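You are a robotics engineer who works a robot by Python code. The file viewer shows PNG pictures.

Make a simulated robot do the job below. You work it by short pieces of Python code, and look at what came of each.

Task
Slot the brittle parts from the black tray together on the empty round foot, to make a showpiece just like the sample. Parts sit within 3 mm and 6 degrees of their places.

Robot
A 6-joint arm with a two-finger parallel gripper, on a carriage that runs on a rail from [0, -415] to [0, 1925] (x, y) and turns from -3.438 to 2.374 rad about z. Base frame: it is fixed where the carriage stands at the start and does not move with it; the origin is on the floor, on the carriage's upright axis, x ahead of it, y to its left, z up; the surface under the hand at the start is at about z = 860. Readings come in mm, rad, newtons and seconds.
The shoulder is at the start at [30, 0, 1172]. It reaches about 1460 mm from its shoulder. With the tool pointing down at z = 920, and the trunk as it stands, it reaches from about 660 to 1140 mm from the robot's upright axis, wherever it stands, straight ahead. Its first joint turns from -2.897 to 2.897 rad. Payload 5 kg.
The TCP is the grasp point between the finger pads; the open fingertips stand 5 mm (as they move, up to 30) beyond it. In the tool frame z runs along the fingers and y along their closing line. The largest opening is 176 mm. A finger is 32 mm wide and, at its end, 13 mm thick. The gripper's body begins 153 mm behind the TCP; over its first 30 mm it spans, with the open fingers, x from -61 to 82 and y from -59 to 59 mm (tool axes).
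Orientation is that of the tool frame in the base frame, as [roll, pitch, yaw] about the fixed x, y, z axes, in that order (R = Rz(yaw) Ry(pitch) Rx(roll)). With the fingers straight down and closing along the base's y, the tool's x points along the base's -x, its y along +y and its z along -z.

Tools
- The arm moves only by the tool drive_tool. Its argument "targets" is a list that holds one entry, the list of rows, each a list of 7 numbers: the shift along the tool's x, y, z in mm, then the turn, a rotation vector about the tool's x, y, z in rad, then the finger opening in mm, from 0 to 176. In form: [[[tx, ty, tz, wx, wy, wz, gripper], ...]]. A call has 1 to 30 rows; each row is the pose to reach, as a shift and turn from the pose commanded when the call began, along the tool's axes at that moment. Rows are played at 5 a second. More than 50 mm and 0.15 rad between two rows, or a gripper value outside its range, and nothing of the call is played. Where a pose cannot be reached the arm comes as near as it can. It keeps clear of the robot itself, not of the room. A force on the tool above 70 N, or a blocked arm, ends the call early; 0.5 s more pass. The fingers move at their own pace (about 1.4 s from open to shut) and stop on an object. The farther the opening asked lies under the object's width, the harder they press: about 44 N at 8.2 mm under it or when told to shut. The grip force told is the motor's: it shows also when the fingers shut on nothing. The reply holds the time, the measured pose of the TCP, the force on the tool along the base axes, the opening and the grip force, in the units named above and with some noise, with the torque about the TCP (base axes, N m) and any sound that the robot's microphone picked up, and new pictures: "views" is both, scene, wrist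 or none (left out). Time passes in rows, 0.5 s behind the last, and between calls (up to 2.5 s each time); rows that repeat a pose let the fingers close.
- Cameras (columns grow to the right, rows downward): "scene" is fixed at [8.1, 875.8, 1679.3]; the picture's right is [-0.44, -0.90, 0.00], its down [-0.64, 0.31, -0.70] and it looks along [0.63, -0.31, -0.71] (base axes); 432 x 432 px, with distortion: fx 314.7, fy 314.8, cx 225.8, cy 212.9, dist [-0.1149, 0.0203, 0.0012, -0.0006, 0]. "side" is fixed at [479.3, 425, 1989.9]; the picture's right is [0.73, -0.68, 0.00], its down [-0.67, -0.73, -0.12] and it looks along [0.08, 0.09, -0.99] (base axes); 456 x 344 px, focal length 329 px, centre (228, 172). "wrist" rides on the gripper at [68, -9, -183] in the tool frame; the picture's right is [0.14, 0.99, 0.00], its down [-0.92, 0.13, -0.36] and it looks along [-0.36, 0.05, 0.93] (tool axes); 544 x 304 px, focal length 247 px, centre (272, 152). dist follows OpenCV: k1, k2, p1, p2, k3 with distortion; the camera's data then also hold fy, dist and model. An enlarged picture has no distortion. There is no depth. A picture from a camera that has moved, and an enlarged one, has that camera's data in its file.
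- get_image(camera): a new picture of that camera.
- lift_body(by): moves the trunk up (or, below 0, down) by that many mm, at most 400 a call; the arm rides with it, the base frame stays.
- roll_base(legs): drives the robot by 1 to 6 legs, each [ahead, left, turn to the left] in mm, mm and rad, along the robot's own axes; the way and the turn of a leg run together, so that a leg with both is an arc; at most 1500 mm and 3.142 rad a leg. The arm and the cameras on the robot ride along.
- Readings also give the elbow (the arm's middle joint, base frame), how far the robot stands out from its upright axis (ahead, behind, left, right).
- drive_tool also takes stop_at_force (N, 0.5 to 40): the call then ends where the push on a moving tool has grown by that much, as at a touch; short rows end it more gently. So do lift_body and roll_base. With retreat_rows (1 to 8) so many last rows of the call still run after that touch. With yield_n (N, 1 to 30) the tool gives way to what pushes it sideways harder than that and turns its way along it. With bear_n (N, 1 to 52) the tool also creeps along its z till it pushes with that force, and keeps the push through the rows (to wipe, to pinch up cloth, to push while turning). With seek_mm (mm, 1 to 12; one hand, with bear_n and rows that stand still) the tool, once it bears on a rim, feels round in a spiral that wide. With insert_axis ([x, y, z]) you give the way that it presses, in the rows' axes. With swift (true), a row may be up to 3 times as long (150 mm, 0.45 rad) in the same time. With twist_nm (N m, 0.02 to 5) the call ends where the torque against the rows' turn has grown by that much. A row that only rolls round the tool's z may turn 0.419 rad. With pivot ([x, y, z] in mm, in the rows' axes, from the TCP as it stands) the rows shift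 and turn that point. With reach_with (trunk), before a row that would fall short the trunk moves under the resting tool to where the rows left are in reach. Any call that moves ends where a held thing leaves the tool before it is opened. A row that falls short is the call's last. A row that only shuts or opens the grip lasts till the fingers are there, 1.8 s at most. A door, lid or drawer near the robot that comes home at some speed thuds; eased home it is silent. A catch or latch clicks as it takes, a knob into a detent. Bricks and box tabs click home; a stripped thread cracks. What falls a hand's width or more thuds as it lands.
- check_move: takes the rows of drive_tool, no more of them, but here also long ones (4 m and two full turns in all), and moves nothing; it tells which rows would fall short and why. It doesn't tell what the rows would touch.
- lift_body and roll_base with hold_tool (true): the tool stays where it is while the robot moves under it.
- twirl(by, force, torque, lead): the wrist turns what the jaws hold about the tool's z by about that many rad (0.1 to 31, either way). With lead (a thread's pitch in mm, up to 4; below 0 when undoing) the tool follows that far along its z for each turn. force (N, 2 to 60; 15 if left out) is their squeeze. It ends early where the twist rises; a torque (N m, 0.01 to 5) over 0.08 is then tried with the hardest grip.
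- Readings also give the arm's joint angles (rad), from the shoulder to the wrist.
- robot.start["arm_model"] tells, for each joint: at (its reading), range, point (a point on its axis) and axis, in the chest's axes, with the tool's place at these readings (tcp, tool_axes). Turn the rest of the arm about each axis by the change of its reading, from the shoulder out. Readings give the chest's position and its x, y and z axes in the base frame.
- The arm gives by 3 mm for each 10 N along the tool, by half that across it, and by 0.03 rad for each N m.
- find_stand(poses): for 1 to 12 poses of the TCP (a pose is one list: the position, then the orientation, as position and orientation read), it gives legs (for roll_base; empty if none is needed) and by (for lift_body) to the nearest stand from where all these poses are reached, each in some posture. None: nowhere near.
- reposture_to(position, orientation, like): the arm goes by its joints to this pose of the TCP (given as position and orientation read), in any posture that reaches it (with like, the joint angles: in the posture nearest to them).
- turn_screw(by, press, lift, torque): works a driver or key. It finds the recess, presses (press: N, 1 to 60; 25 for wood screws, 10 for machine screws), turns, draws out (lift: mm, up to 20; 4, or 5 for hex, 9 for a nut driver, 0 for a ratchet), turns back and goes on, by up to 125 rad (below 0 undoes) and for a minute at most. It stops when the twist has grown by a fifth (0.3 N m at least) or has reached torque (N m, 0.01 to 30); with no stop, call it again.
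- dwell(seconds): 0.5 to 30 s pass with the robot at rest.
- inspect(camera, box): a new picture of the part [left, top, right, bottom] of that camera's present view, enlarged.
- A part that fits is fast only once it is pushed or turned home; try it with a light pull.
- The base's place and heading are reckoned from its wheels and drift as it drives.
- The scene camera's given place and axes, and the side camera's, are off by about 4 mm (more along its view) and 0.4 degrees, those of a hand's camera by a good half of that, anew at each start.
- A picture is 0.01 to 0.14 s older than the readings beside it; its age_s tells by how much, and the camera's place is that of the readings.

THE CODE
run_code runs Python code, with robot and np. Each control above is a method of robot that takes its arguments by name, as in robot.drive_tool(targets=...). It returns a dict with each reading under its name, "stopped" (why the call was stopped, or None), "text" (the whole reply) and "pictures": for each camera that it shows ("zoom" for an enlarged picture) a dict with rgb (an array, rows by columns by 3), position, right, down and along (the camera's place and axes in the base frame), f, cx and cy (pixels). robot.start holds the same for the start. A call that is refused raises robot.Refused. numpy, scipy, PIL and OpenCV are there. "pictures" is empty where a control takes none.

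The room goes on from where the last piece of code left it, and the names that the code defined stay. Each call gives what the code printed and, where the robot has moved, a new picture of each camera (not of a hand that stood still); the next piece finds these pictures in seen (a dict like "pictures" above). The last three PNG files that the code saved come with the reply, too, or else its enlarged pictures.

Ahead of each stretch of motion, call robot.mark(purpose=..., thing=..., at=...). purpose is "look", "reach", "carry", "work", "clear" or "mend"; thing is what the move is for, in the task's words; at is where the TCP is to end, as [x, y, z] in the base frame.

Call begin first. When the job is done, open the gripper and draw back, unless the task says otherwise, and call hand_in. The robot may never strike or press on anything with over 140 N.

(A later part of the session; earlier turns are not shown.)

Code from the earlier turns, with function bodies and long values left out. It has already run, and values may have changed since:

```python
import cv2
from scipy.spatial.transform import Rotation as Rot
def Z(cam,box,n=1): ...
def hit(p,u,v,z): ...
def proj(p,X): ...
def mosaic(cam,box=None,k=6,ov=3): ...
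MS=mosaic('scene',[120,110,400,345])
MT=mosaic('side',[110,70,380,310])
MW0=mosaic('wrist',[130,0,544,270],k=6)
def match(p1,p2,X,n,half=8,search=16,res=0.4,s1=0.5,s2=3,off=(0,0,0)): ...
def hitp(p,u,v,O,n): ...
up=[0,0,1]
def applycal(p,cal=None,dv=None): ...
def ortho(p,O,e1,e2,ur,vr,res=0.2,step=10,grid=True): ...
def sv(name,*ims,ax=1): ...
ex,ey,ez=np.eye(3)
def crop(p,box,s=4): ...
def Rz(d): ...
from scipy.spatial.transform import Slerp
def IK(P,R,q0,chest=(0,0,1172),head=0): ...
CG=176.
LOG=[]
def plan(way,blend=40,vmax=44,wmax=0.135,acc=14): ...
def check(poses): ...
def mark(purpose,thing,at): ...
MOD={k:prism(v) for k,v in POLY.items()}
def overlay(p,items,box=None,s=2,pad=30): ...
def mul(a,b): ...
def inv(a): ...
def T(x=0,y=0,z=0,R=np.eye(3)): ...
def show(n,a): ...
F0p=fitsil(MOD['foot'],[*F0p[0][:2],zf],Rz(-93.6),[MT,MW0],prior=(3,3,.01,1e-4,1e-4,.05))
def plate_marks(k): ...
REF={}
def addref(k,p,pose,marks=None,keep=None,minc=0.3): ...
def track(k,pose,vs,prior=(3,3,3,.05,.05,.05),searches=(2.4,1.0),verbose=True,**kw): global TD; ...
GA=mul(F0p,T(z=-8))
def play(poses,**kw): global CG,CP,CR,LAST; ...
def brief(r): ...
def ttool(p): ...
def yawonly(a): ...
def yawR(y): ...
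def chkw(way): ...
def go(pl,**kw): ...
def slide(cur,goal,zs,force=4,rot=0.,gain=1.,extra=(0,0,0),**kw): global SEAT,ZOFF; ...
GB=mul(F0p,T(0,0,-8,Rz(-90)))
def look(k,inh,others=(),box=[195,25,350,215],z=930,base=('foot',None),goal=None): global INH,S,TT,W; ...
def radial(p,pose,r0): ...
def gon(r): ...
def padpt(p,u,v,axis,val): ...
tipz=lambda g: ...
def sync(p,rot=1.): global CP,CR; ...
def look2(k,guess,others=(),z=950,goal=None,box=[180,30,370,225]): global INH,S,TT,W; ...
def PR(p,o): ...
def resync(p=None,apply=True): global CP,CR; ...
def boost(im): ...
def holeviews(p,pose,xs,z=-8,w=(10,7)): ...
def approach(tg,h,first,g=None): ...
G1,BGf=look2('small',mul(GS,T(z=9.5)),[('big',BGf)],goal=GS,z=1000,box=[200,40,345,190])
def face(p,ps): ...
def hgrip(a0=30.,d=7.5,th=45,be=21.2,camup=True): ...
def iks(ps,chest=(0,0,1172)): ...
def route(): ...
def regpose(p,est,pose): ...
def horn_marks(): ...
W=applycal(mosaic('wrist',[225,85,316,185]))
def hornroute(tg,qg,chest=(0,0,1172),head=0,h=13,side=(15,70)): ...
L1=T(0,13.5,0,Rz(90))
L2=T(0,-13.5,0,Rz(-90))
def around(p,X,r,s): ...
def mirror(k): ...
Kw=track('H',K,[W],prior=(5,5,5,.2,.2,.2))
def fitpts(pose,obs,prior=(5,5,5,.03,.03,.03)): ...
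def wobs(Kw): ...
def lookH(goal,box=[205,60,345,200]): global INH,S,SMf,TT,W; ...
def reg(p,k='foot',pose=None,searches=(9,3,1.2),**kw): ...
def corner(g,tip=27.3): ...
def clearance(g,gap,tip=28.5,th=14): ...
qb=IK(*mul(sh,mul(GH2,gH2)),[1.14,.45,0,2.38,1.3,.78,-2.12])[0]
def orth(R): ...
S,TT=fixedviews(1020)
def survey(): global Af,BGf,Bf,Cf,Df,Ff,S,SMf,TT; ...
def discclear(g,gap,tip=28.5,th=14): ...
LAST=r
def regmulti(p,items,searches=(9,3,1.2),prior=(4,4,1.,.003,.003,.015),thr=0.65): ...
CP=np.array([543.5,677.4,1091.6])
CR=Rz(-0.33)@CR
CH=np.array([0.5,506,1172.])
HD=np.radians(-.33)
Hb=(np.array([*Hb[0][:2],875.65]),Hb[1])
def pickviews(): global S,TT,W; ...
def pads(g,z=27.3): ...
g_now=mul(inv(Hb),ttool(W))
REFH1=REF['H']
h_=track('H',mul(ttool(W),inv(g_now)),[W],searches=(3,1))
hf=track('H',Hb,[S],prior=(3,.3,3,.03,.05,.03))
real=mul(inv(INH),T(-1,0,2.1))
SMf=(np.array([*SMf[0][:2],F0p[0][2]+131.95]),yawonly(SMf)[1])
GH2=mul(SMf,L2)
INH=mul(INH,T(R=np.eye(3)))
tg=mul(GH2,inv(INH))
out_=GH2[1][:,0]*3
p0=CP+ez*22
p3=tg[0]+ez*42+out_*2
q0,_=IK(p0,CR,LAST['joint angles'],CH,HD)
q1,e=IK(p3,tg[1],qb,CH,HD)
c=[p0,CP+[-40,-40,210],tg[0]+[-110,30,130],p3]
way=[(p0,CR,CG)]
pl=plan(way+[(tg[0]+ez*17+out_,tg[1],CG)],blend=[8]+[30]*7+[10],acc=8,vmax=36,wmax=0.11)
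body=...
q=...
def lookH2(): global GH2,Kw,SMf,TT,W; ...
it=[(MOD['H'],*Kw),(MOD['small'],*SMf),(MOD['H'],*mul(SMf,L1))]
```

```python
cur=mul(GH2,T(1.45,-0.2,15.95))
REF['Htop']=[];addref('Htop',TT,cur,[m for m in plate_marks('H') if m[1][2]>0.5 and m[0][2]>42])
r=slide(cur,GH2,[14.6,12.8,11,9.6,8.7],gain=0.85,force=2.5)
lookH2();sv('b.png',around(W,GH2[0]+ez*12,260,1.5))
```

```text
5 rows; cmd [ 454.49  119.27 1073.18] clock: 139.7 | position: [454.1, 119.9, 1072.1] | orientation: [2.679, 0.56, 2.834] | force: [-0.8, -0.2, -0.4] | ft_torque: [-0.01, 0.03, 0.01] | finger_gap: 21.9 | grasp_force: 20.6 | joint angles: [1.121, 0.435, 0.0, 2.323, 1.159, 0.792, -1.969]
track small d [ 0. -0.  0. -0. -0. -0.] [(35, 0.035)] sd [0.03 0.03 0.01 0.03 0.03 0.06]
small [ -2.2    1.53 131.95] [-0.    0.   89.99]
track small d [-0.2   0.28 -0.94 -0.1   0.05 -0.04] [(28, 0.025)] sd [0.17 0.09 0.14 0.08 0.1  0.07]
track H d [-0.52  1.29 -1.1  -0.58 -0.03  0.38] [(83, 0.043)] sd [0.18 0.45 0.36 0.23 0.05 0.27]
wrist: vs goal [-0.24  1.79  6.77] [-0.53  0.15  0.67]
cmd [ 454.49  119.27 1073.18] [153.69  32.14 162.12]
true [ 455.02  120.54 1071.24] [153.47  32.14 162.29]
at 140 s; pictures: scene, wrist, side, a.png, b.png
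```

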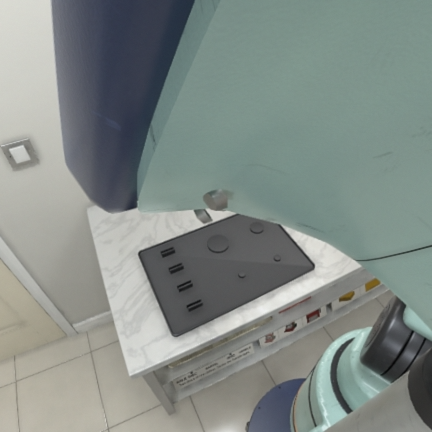

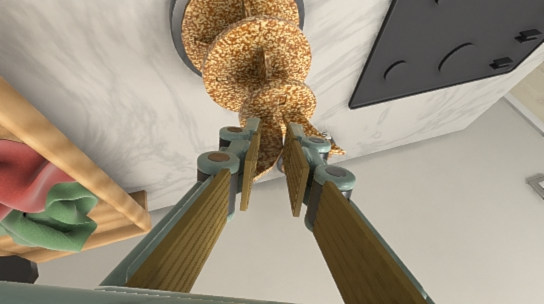

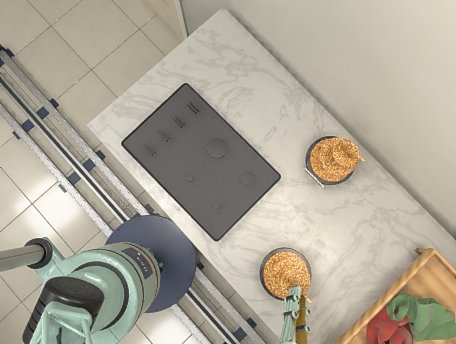

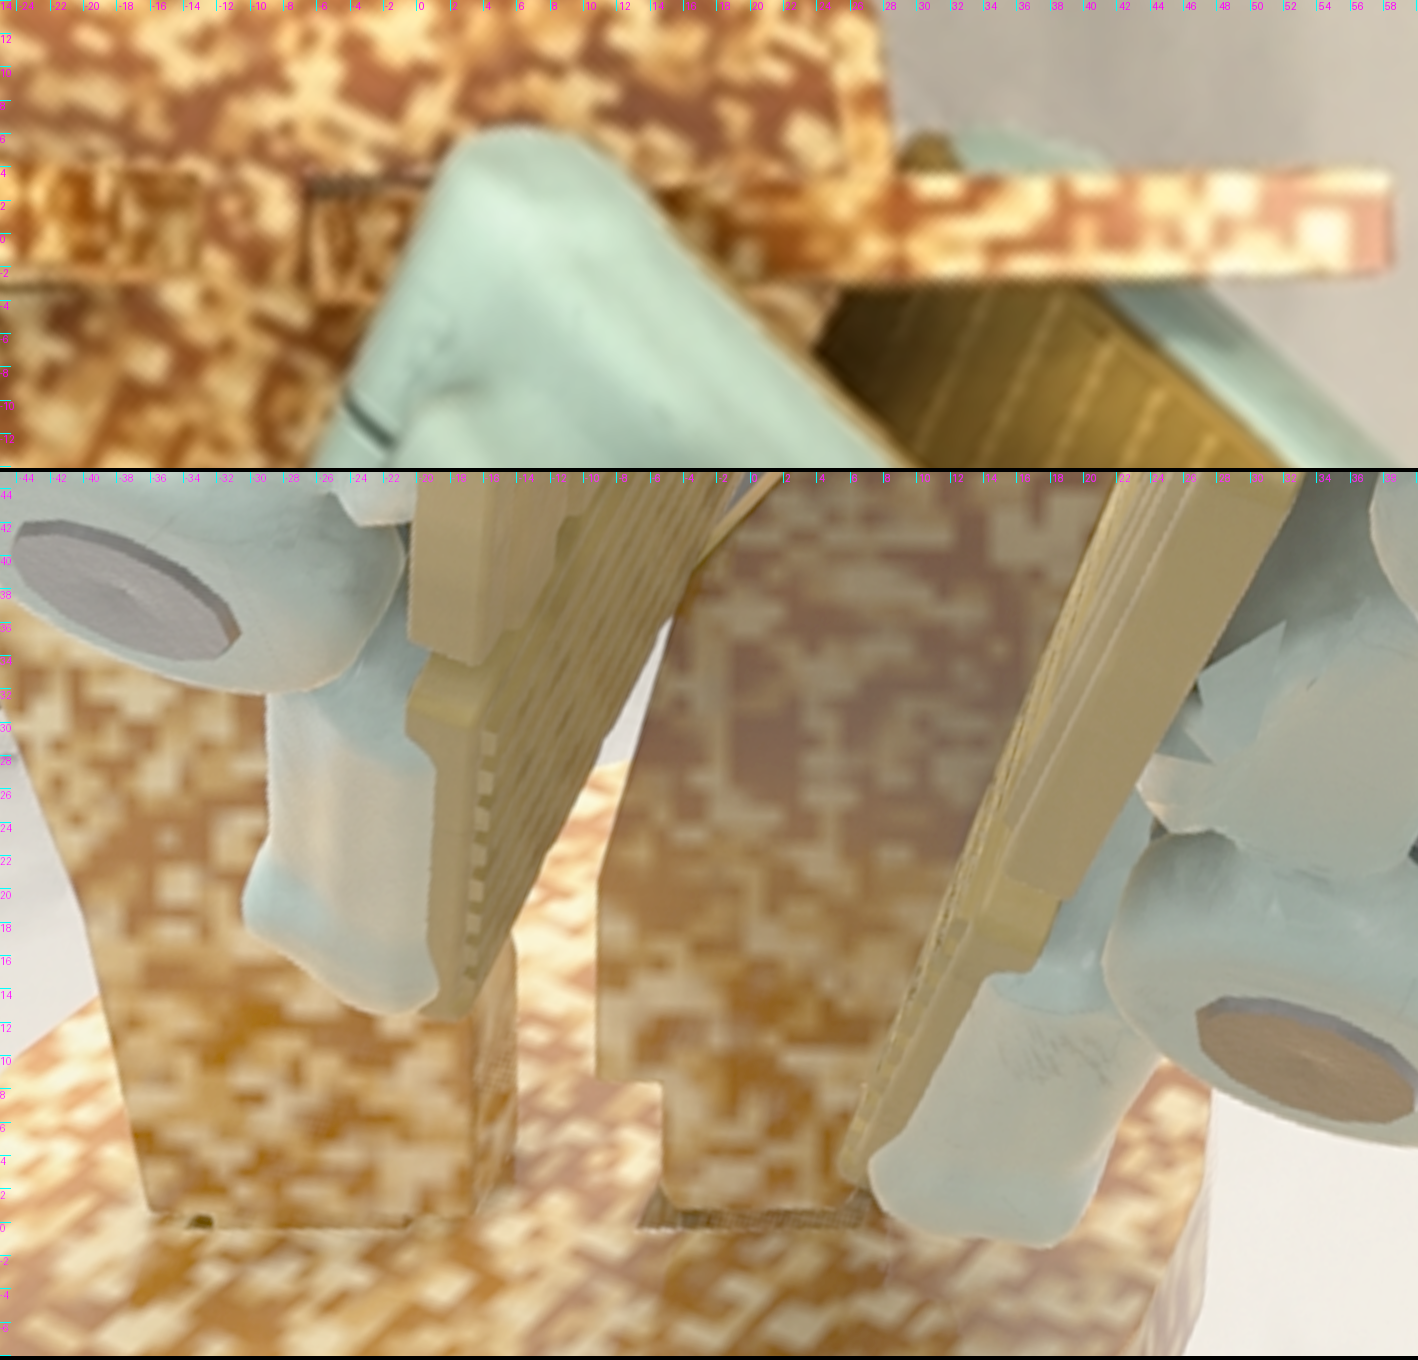

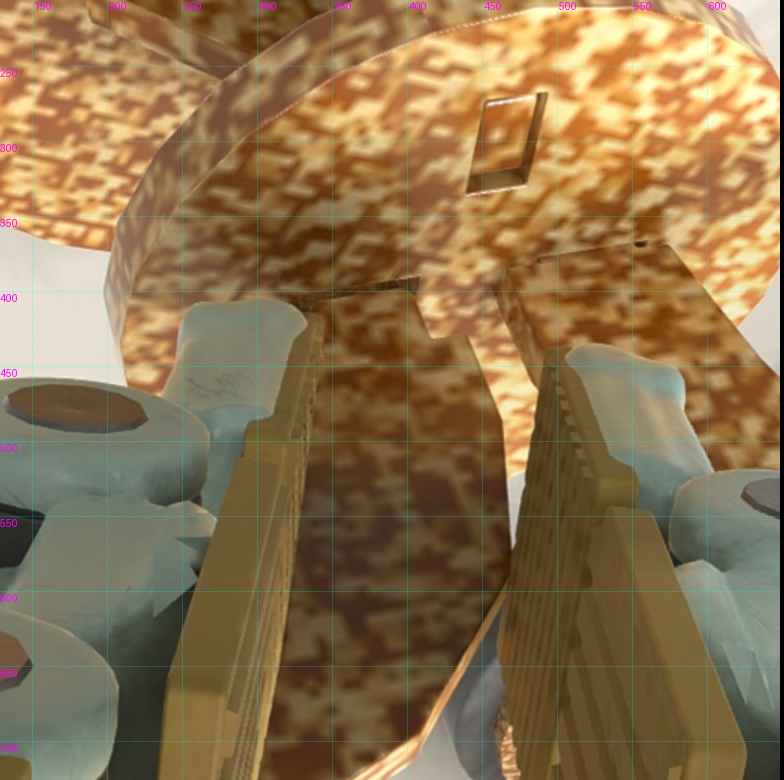

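```python
cur=mul(GH2,T(1.0,-0.85,9.0))
r=slide(cur,GH2,[8.7,8.3,8.1],gain=0.9,force=2.5)
def lookH2(h):
    global W,TT,SMf,GH2,Kw
    W=applycal(mosaic('wrist',[205,50,345,195]));TT=applycal(mosaic('side',[250,252,326,309]))
    SMf=track('small',SMf,[TT],prior=(3,3,.01,.0005,.0005,.03),searches=(3,1));show('small',mul(inv(F0p),SMf));reg(W,'small',SMf);GH2=G=mul(SMf,L2)
    Kw=track('H',mul(ttool(W),INH),[W]);show('cmd',(CP,CR));show('true',ttool(W))
    Kt=track('Htop',mul(G,T(z=h)),[TT],prior=(3,3,.01,1e-4,1e-4,1e-4),searches=(4,1));y=mul(inv(G),Kt)[0][1];show('top view',mul(inv(G),Kt))
    X=mul(inv(G),T(*hitp(W,*proj(W,mul(Kw,T(0,-3,0))[0]),G[0]+G[1][:,1]*(y-3),G[1][:,1])))[0];print('>>> w,y,h',round(X[0],2),round(y,2),round(X[2],2))
    sv('a.png',ortho(TT,G[0],G[1][:,0],G[1][:,1],(-25,60),(-10,10),.06,2,False),boost(ortho(W,G[0]-G[1][:,1]*3,G[1][:,0],G[1][:,2],(-45,40),(-8,25),.06,2,False)),ax=0)
    return mul(G,T(X[0],y,X[2]))
cur=lookH2(8.1)
```

```text
3 rows; cmd [ 455.31  120.12 1072.28] clock: 140.5 | position: [454.5, 120.9, 1071.3] | orientation: [2.679, 0.56, 2.834] | force: [0.7, -0.5, -0.2] | ft_torque: [-0.01, -0.01, -0.02] | finger_gap: 21.9 | grasp_force: 21.4 | joint angles: [1.119, 0.433, 0.0, 2.325, 1.161, 0.791, -1.97]
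track small d [-0.   -0.    0.   -0.   -0.   -0.01] [(34, 0.038)] sd [0.03 0.03 0.01 0.03 0.03 0.06]
small [ -2.2    1.53 131.95] [-0.    0.   89.98]
track small d [-1.04  0.72 -0.59 -0.01 -0.   -0.06] [(27, 0.021)] sd [0.17 0.09 0.15 0.08 0.11 0.08]
track H d [-0.49  1.29 -1.07 -0.44 -0.07  0.53] [(83, 0.045)] sd [0.18 0.45 0.36 0.23 0.05 0.27]
cmd [ 455.31  120.12 1072.28] [153.69  32.14 162.12]
true [ 455.74  121.41 1070.94] [153.48  32.17 162.31]
track Htop d [ 0.09  0.18  0.   -0.   -0.    0.  ] [(8, 0.04)] sd [0.05 0.05 0.01 0.01 0.01 0.01]
top view [0.09 0.18 8.1 ] [-0. -0.  0.]
>>> w,y,h -0.24 0.18 8.33
at 141 s; pictures: scene, wrist, side, a.png
```

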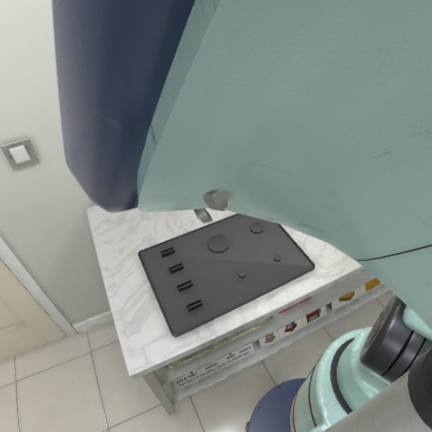

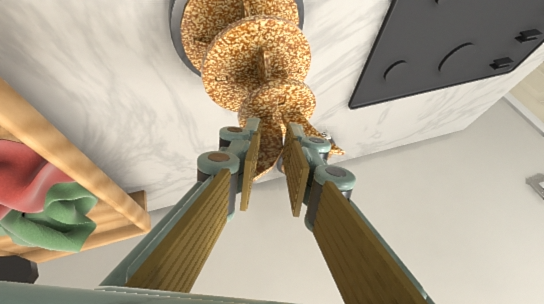

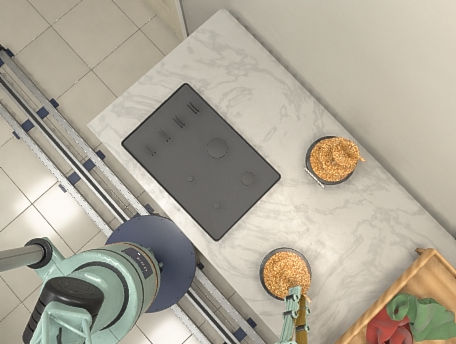

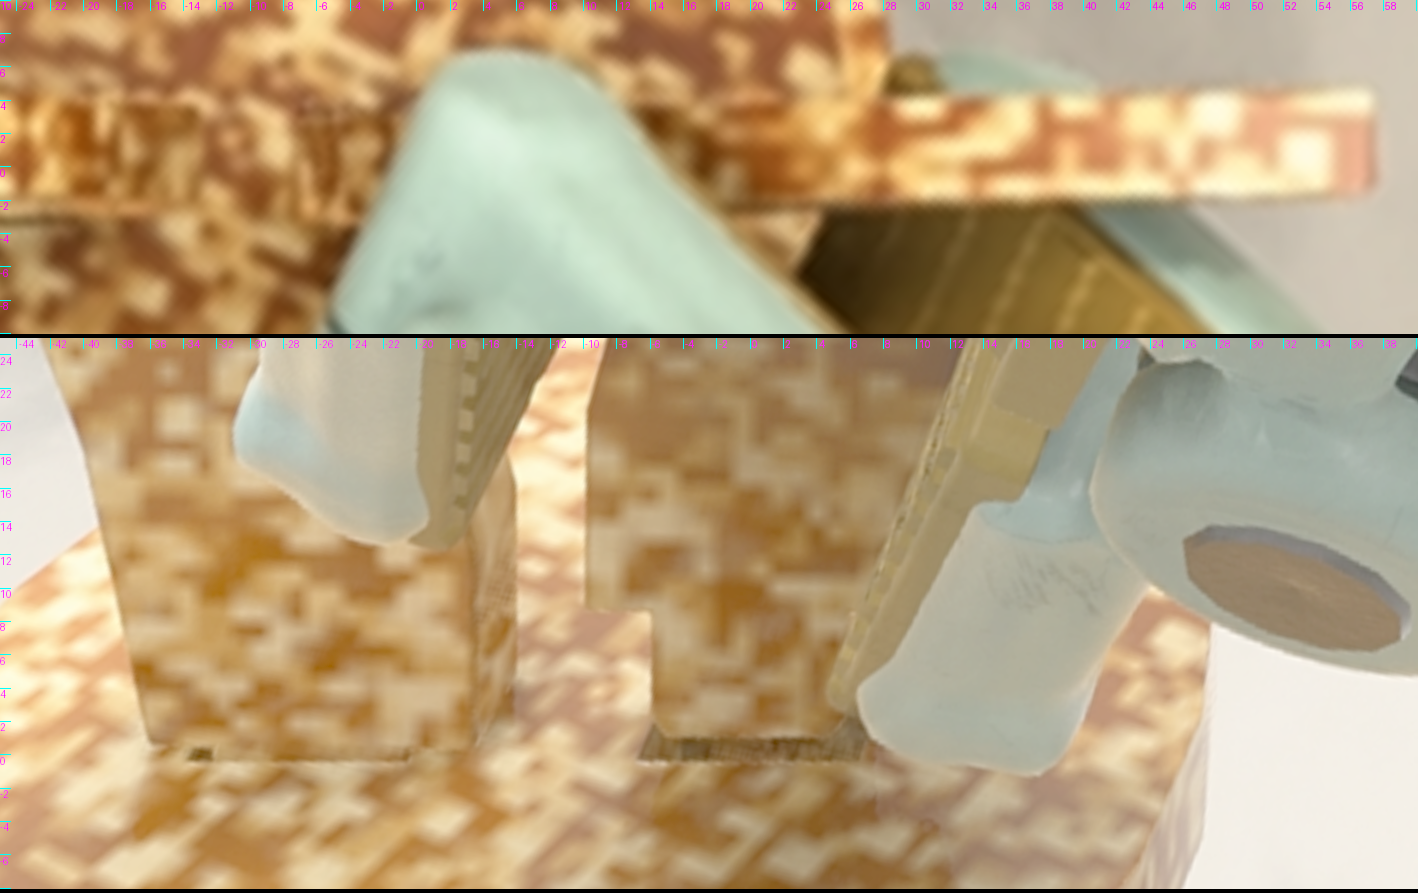

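```python
cur=mul(GH2,T(0,0.1,8.5))
r=slide(cur,GH2,[7.9,7.1,6.2,5.1,3.9,2.7,1.7,1.0],gain=0,force=3)
cur=lookH2(CP[2]-SEAT[0][2] if not r['stopped'] else r['position'][2]-ZOFF)
```

```text
8 rows; cmd [ 455.31  120.12 1064.78] clock: 142.3 | position: [455.7, 122.2, 1063.9] | orientation: [2.679, 0.56, 2.834] | force: [0.0, -0.3, -0.1] | ft_torque: [0.01, -0.03, 0.0] | finger_gap: 21.9 | grasp_force: 20.4 | joint angles: [1.119, 0.447, 0.0, 2.328, 1.176, 0.785, -1.991]
track small d [ 0.07 -0.02  0.   -0.   -0.    0.08] [(34, 0.032)] sd [0.03 0.03 0.01 0.03 0.03 0.06]
small [ -2.18   1.59 131.95] [-0.01  0.   90.06]
track small d [-1.86  1.51  0.04 -0.01  0.04 -0.03] [(23, 0.029)] sd [0.22 0.13 0.19 0.09 0.12 0.08]
track H d [-0.68  1.64 -1.31 -0.48 -0.04  0.75] [(80, 0.062)] sd [0.2  0.49 0.4  0.26 0.05 0.29]
cmd [ 455.31  120.12 1064.78] [153.69  32.14 162.12]
true [ 456.57  120.86 1063.22] [153.45  32.17 162.31]
track Htop d [ 0.35  0.83  0.   -0.    0.    0.  ] [(8, 0.038)] sd [0.05 0.05 0.01 0.01 0.01 0.01]
top view [0.35 0.83 1.  ] [-0.  0.  0.]
>>> w,y,h 0.21 0.83 0.75
at 142 s; pictures: scene, wrist, side, a.png
```

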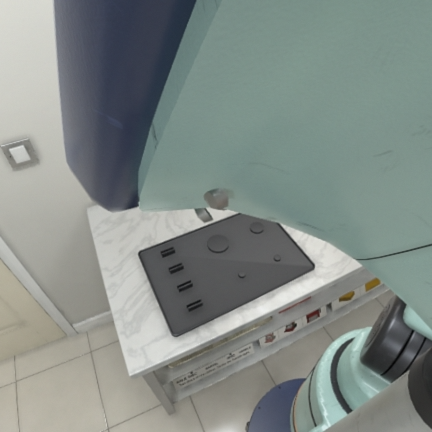

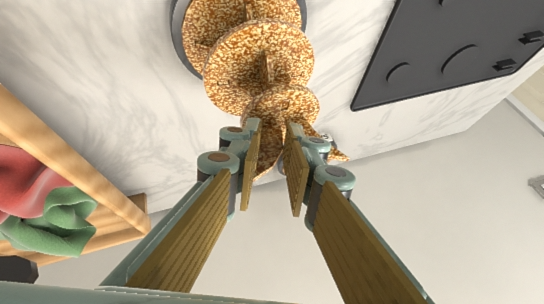

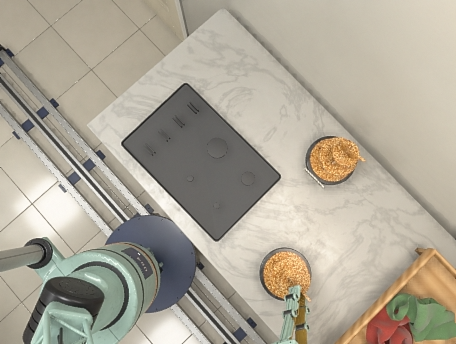

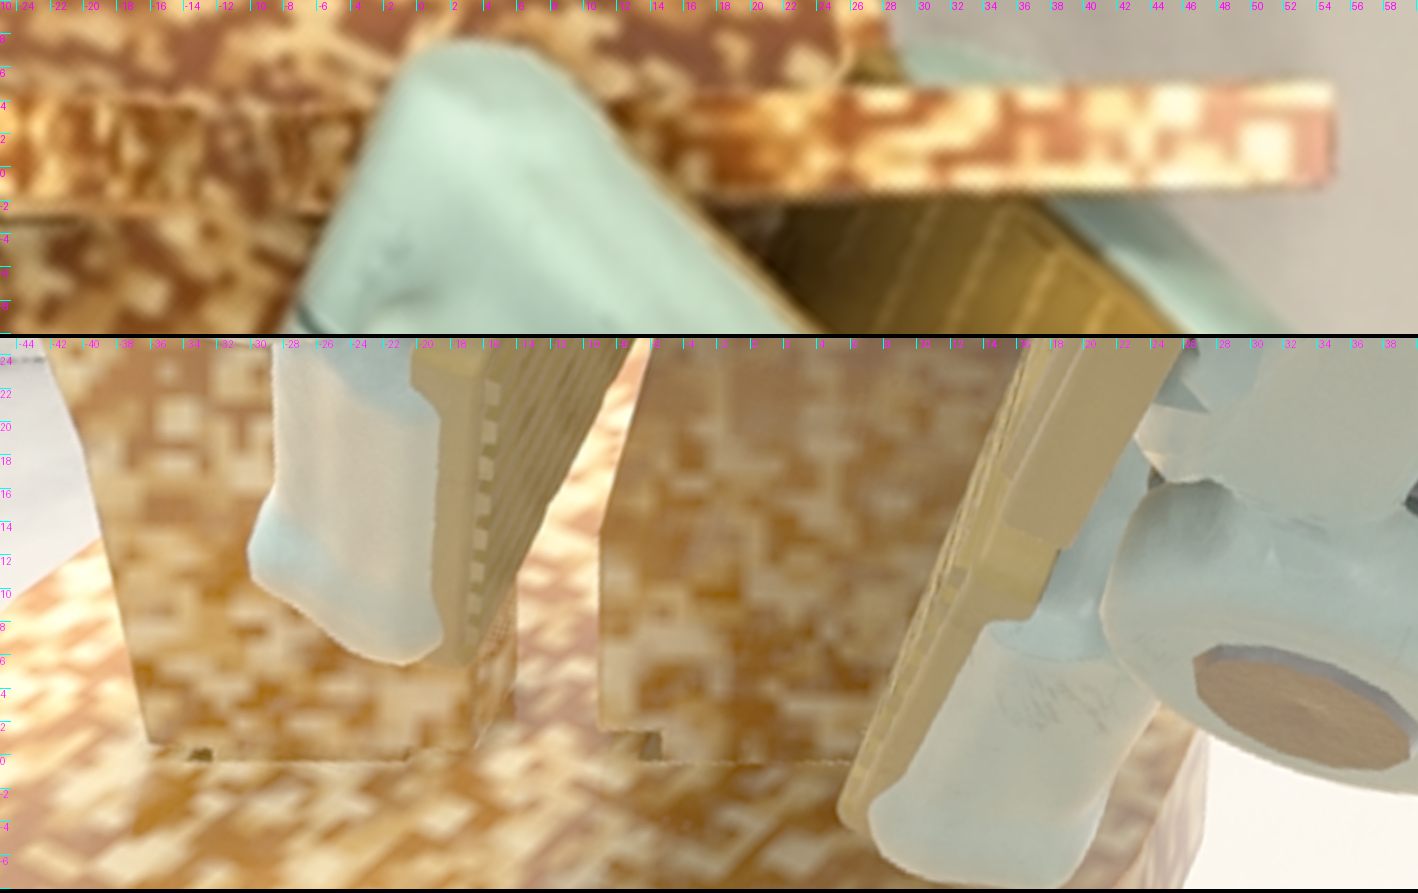

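```python
d=GH2[1]@np.array([2.1,-2.1,0])
mark('work','second horn and top disc, centred and set home',CP+d-ez*.7)
r=play([(CP+d*t-ez*z,CR,CG) for t,z in((.2,0),(.42,0),(.64,0),(.84,.05),(1,.15),(1,.3))],stop_at_force=3)
cur=lookH2(0.7)
```

```text
6 rows; cmd [ 453.09  118.16 1064.48] clock: 143.7 | position: [453.1, 119.5, 1063.4] | orientation: [2.679, 0.56, 2.834] | force: [-0.7, -0.1, 0.5] | ft_torque: [0.0, -0.02, -0.03] | finger_gap: 21.9 | grasp_force: 20.4 | joint angles: [1.122, 0.447, 0.0, 2.327, 1.171, 0.787, -1.99]
track small d [-1.44 -1.55  0.   -0.   -0.   -0.13] [(34, 0.027)] sd [0.03 0.03 0.01 0.03 0.03 0.06]
small [ -0.63   0.15 131.95] [-0.01  0.   89.93]
track small d [-2.35  0.05  0.2  -0.02  0.03 -0.02] [(23, 0.026)] sd [0.23 0.13 0.19 0.09 0.12 0.08]
track H d [-0.73  1.71 -1.37 -0.61  0.03  0.57] [(78, 0.051)] sd [0.2  0.49 0.4  0.26 0.05 0.29]
cmd [ 453.09  118.16 1064.48] [153.69  32.14 162.12]
true [ 454.38  119.37 1063.43] [153.52  32.15 162.38]
track Htop d [ 0.59  0.29  0.   -0.    0.    0.  ] [(8, 0.047)] sd [0.05 0.06 0.01 0.01 0.01 0.01]
top view [0.59 0.29 0.7 ] [-0.  0.  0.]
>>> w,y,h 0.25 0.29 0.86
at 144 s; pictures: scene, wrist, side, a.png
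```

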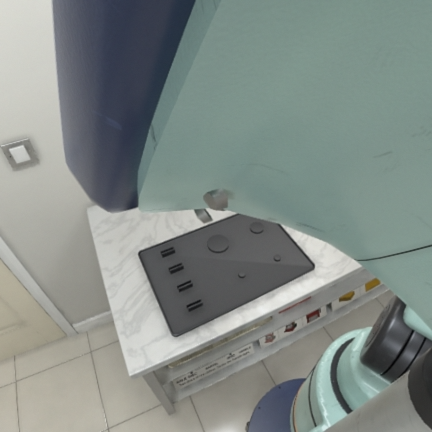

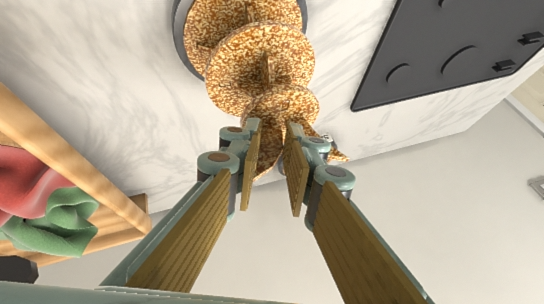

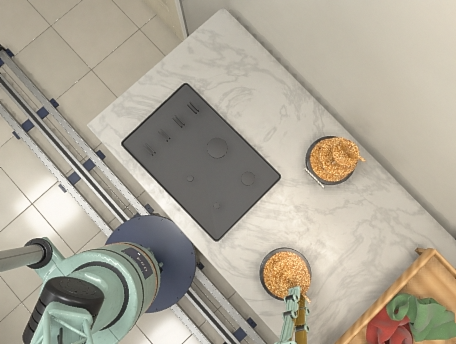

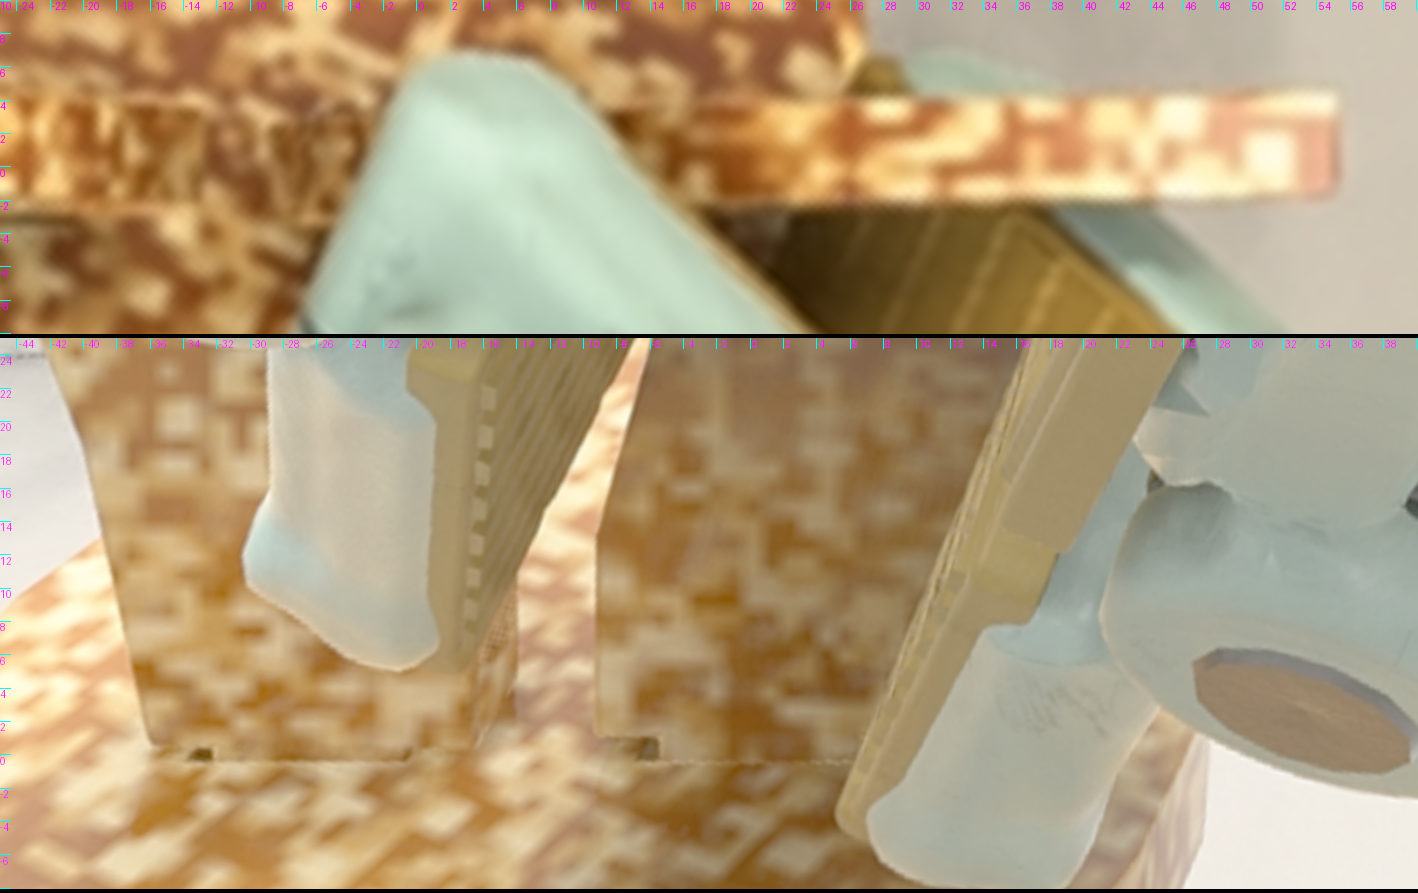

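```python
r=play([(CP-ez*.35,CR,CG),(CP-ez*.7,CR,CG)],stop_at_force=3)
back=mul((CP,CR),T(z=-110))
mark('clear','second horn',back[0])
r=play([(CP,CR,27)])
assert np.linalg.norm(r['mean force'])<1.3 and r['finger_gap']>25, 'something touches'
pl=plan([(*back,27)],vmax=30,acc=6)
pl=[(p,R,27 if np.linalg.norm(p-CP)<45 else 70) for p,R,g in pl]
r=go(pl)
W=applycal(mosaic('wrist',[185,10,365,200]));TT=applycal(mosaic('side',[250,240,326,305]))
reg(W,'small',SMf)
Ff=track('foot',F0p,[TT],prior=(3,3,.01,.0005,.0005,.03));show('foot',mul(inv(F0p),Ff))
BGf=track('big',yawonly(BGf),[TT],prior=(3,3,.01,.0005,.0005,.03));SMf=track('small',SMf,[TT],prior=(3,3,.01,.0005,.0005,.03))
regmulti(W,[('foot',F0p),('big',BGf),('small',SMf)],searches=(4,1.2),prior=(4,4,4,.01,.01,.01))
REF['H']+=REFH1[:2]+REF['Htop']
ideal={'A':GA,'B':GB,'big':mul(F0p,T(0,0,70,Rz(180))),'C':mul(F0p,T(0,0,70,Rz(-90))),'D':mul(F0p,T(0,0,70)),'small':mul(F0p,T(0,0,132,Rz(90)))}
ideal['H1']=mul(ideal['small'],L1);ideal['H2']=mul(ideal['small'],L2);fin={}
for k,g in ideal.items():
    fin[k]=track('H' if k[0]=='H' else k,g,[W,TT],searches=(4,1.2),prior=(3,3,2,.02,.02,.03));show('>> '+k,mul(inv(g),fin[k]))
it=[(MOD['H'],*ideal['H1']),(MOD['H'],*ideal['H2']),(MOD['smallo'],*ideal['small']),(MOD['bigo'],*ideal['big'])]
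sv('a.png',W['rgb'][::-1,::-1][:,150:950],overlay(W,it,s=1.1)[::-1,::-1]);sv('b.png',crop(TT,(0,0,*TT['rgb'].shape[1::-1]),1.8),cv2.resize(Z('side',[296,128,372,190])['rgb'],None,fx=1.8,fy=1.8))
```

```text
2 rows; cmd [ 453.09  118.16 1063.78] clock: 144.3 | position: [452.7, 119.9, 1063.1] | orientation: [2.679, 0.56, 2.834] | force: [0.1, 0.2, -0.1] | ft_torque: [0.0, 0.02, 0.01] | finger_gap: 21.9 | grasp_force: 20.3 | joint angles: [1.122, 0.449, 0.0, 2.327, 1.175, 0.785, -1.993]
1 rows; cmd [ 453.09  118.16 1063.78] clock: 145.2 | position: [452.7, 119.8, 1063.0] | orientation: [2.679, 0.56, 2.834] | force: [-0.8, 1.0, 0.2] | mean force: [-0.21, 0.1, -0.3] | ft_torque: [0.02, 0.0, 0.01] | finger_gap: 27.2 | grasp_force: 0.1 | joint angles: [1.122, 0.449, 0.0, 2.327, 1.175, 0.785, -1.993]
9 rows; cmd [ 388.2    87.87 1147.28] clock: 147.4 | position: [387.2, 89.4, 1144.9] | orientation: [2.683, 0.564, 2.83] | force: [0.0, 0.5, 0.6] | ft_torque: [0.0, -0.01, -0.03] | finger_gap: 69.9 | grasp_force: 0.0 | joint angles: [1.26, 0.323, 0.0, 2.265, 0.944, 0.927, -1.822]
track small d [-1.33  1.15 -0.97 -0.13  0.04 -0.06] [(33, 0.022)] sd [0.17 0.09 0.16 0.07 0.08 0.06]
track foot d [-0.04  0.02  0.    0.    0.    0.03] [(20, 0.047)] sd [0.03 0.05 0.01 0.03 0.03 0.04]
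foot [-0.04  0.02  0.  ] [0.   0.   0.03]
track big d [ 0.05 -0.08  0.    0.    0.    0.05] [(38, 0.039)] sd [0.02 0.03 0.01 0.03 0.03 0.04]
track small d [-0.02  0.25  0.   -0.    0.    0.01] [(48, 0.036)] sd [0.02 0.02 0.01 0.03 0.03 0.05]
[45, 56, 34]
[ 0.06 -0.09 -0.35  0.   -0.1  -0.03] 0.03070793752979542
[45, 56, 34]
[-0.01  0.01 -0.   -0.   -0.   -0.  ] 0.030644019956490427
track A d [-0.45  0.1  -0.11  0.05 -0.1  -0.11] [(34, 0.14), (12, 0.114)] sd [0.04 0.05 0.07 0.05 0.04 0.04]
>> A [-0.45  0.1  -0.11] [ 0.05 -0.1  -0.11]
track B d [-1.51 -0.5   0.19 -0.85  2.09 -0.54] [(16, 0.207), (7, 0.128)] sd [0.17 0.11 0.16 0.14 0.16 0.12]
>> B [-1.51 -0.5   0.19] [-0.85  2.09 -0.54]
track big d [ 0.21 -0.3  -0.1  -0.01  0.05 -0.02] [(56, 0.021), (38, 0.052)] sd [0.01 0.02 0.03 0.04 0.04 0.02]
>> big [ 0.21 -0.3  -0.1 ] [-0.01  0.05 -0.02]
track C d [-0.21 -0.57 -0.17  0.15 -0.19  0.1 ] [(40, 0.12), (15, 0.091)] sd [0.07 0.07 0.05 0.06 0.07 0.08]
>> C [-0.21 -0.57 -0.17] [ 0.15 -0.19  0.1 ]
track D d [-0.77  0.16  0.06 -0.25  0.39 -0.57] [(3, 0.014), 0] sd [0.54 1.51 1.56 1.03 0.83 1.21]
>> D [-0.77  0.16  0.06] [-0.25  0.39 -0.57]
track small d [ 0.13  0.86 -0.11 -0.03  0.05 -0.06] [(33, 0.026), (48, 0.039)] sd [0.02 0.01 0.03 0.06 0.08 0.04]
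>> small [ 0.13  0.86 -0.11] [-0.03  0.05 -0.06]
track H d [ 0.21 -0.49 -0.4  -0.27 -0.2  -0.98] [(10, 0.1), (18, 0.076)] sd [0.21 0.64 0.07 0.91 0.24 0.52]
>> H1 [ 0.21 -0.49 -0.4 ] [-0.27 -0.2  -0.98]
track H d [-0.65  0.29 -0.45  0.35 -0.28  0.42] [(190, 0.066), (18, 0.096)] sd [0.02 0.04 0.03 0.07 0.03 0.12]
>> H2 [-0.65  0.29 -0.45] [ 0.35 -0.28  0.42]
at 147 s; pictures: scene, wrist, side, a.png, b.png
```

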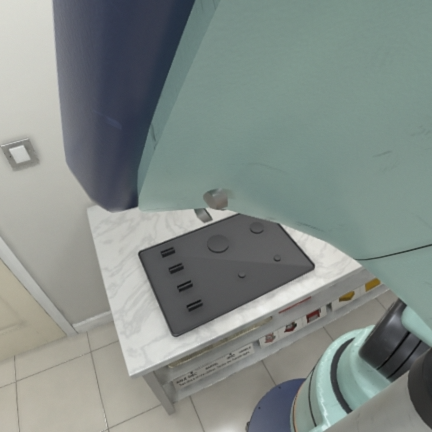

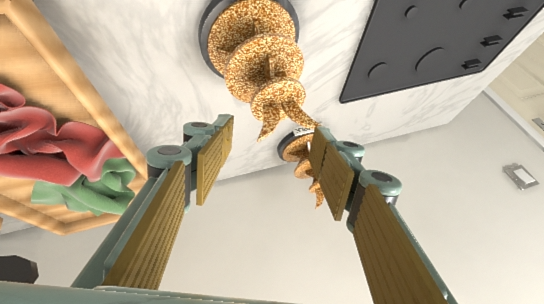

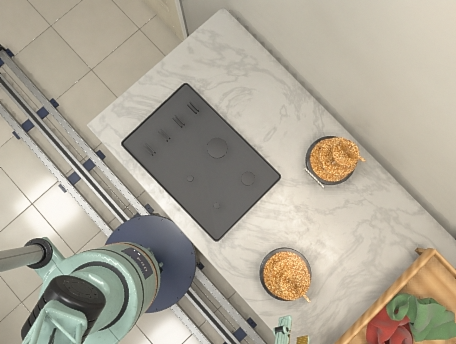

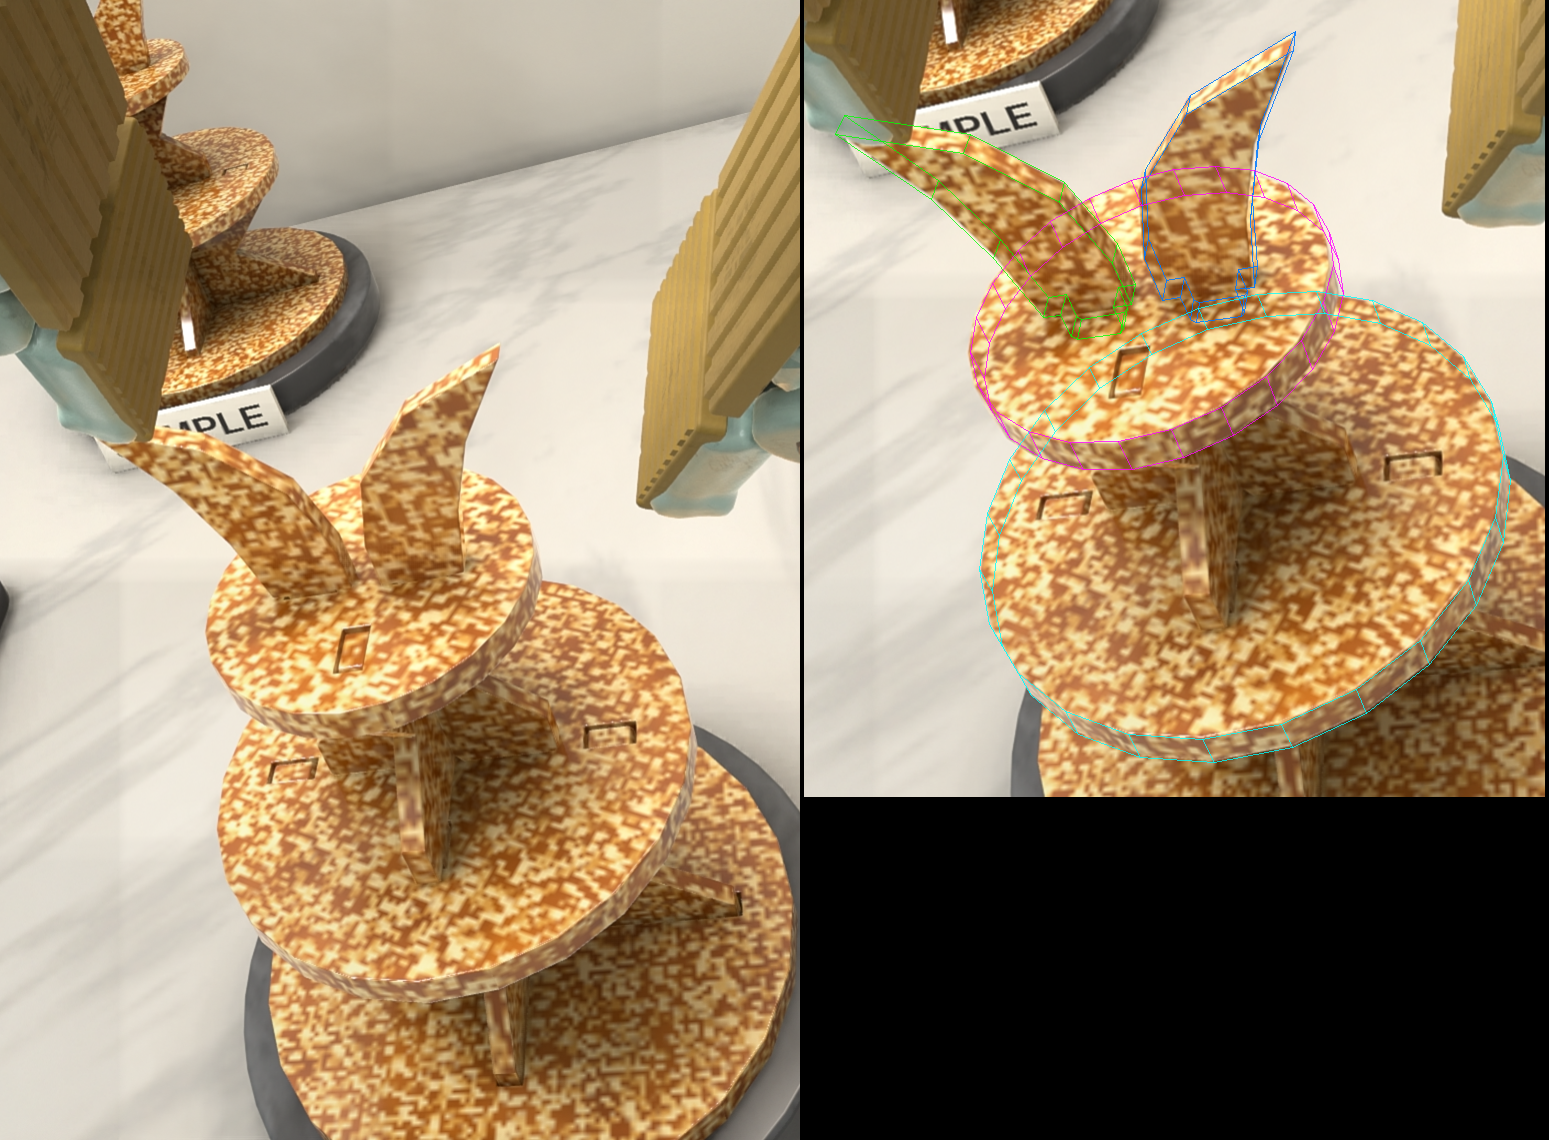

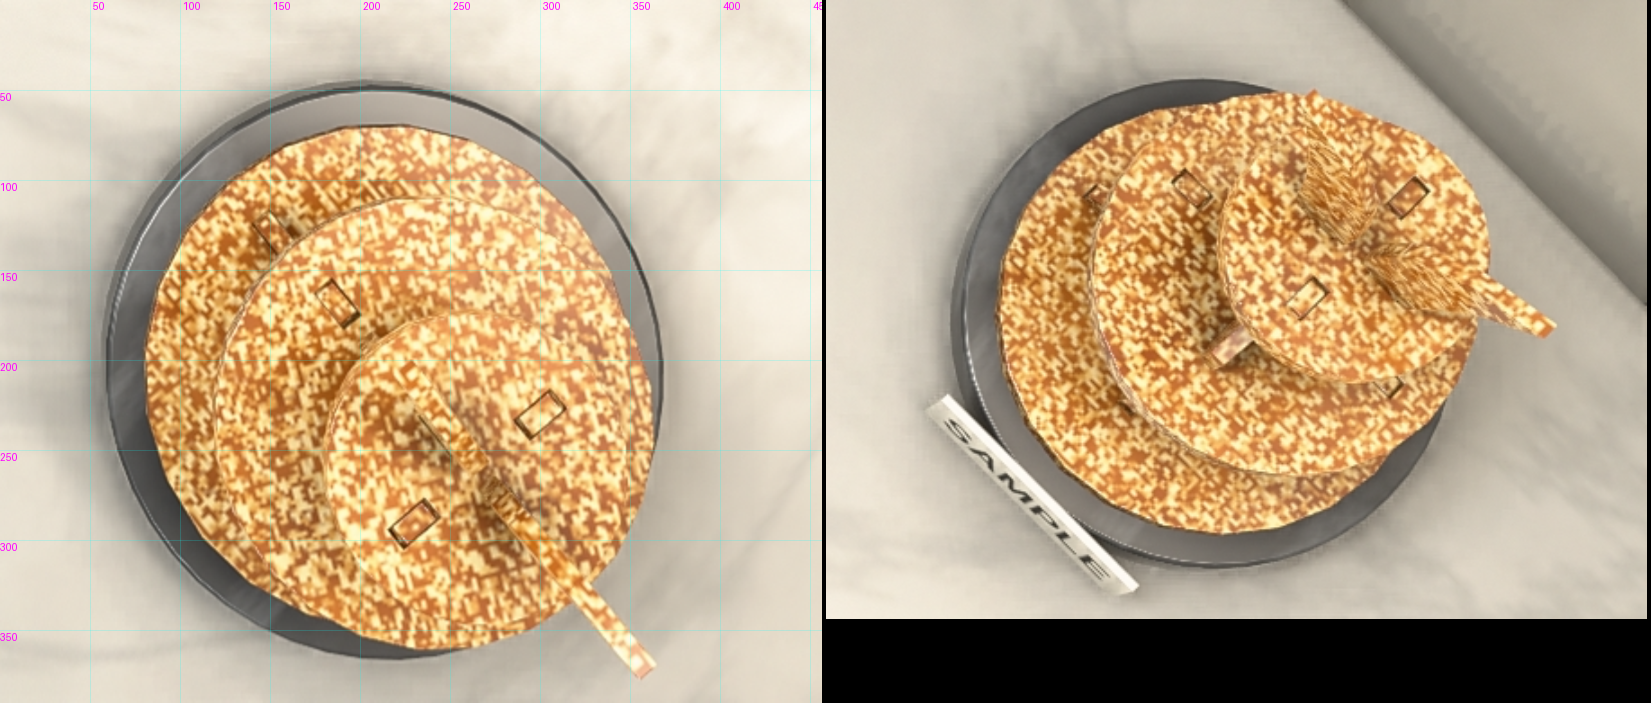

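```python
a_,b_=hit(MT,1388,526,F0p[0][2]+132.3),hit(MT,1448,466,F0p[0][2]+132.3);yw=np.degrees(np.arctan2(*(b_-a_)[1::-1]))
Ms=mul(((a_+b_)/2,Rz(yw)),inv(ideal['small']));nm={'big':'bigo','small':'smallo','H1':'H','H2':'H'}
it=[(MOD[nm.get(k,k)],*mul(Ms,g)) for k,g in ideal.items()]
Tn=applycal(mosaic('side',[296,130,372,187]));u,v,m=match(MT,Tn,(a_+b_)/2-ex*25+ey*15,up);print('sample moved by',(hit(Tn,*v,a_[2])-hit(MT,*u,a_[2])).round(2),round(m,2))
print([l for e in LOG for l in e[3]['text'].split('\n') if 'sound' in l.lower() or 'crack' in l.lower() or 'heard' in l.lower()])
sv('a.png',overlay(MS,it,s=2.5),overlay(MW0,it,s=1.5)[::-1,::-1])
```

```text
sample moved by [ 0.02 -0.02  0.  ] 0.98
[]
at 147 s; pictures: a.png
```

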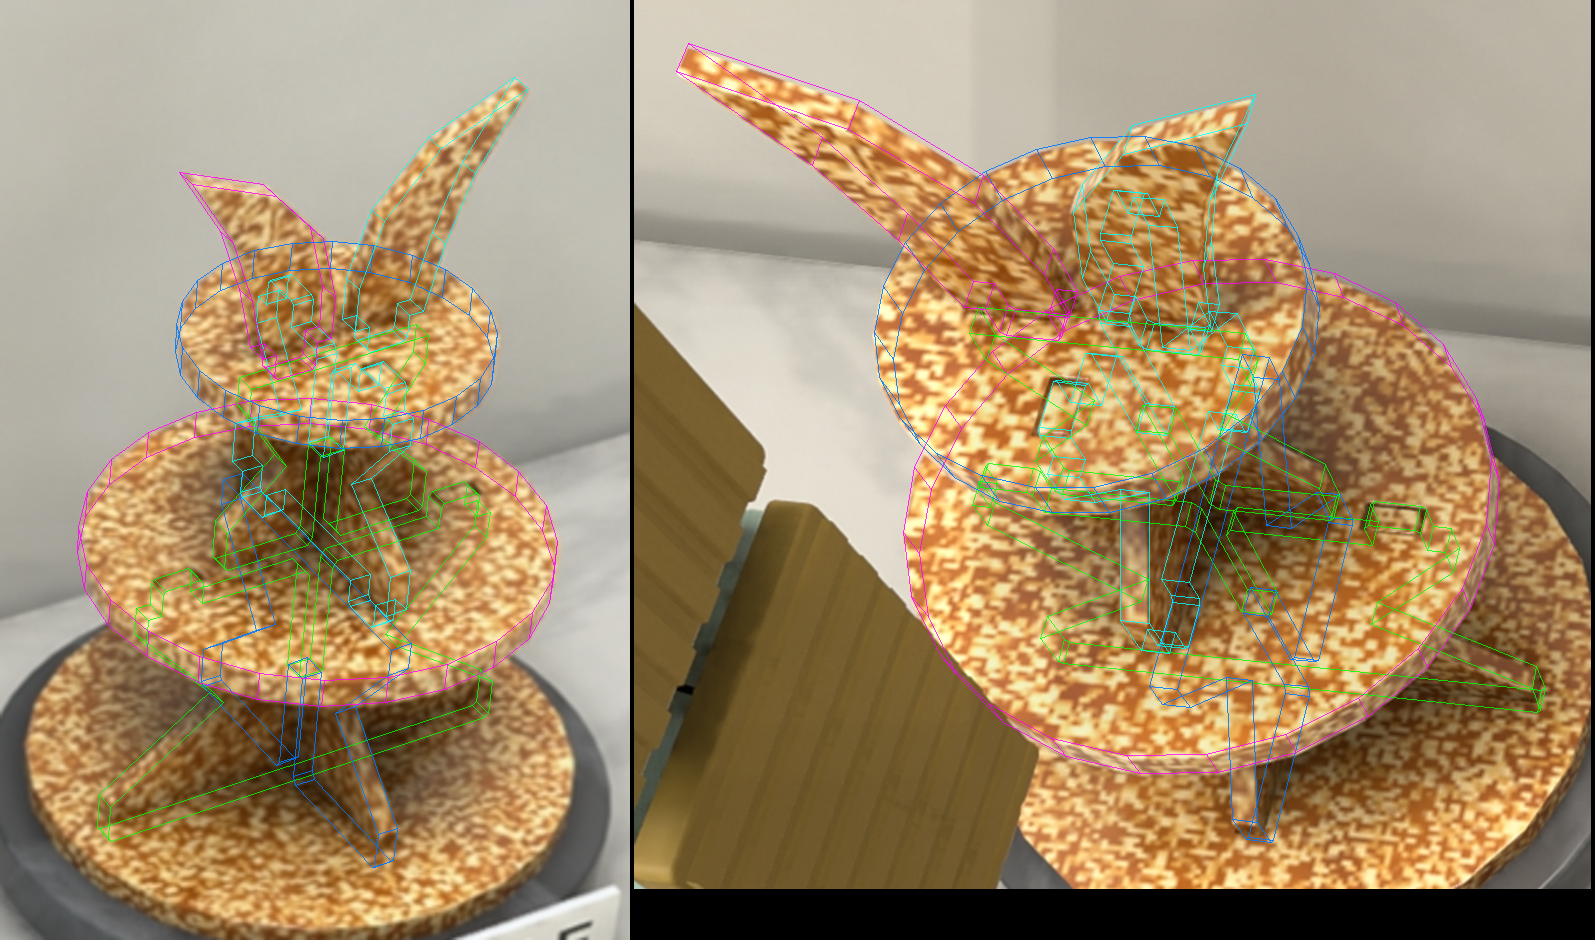

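Request:
hand_in()

```text
Handed in.
```

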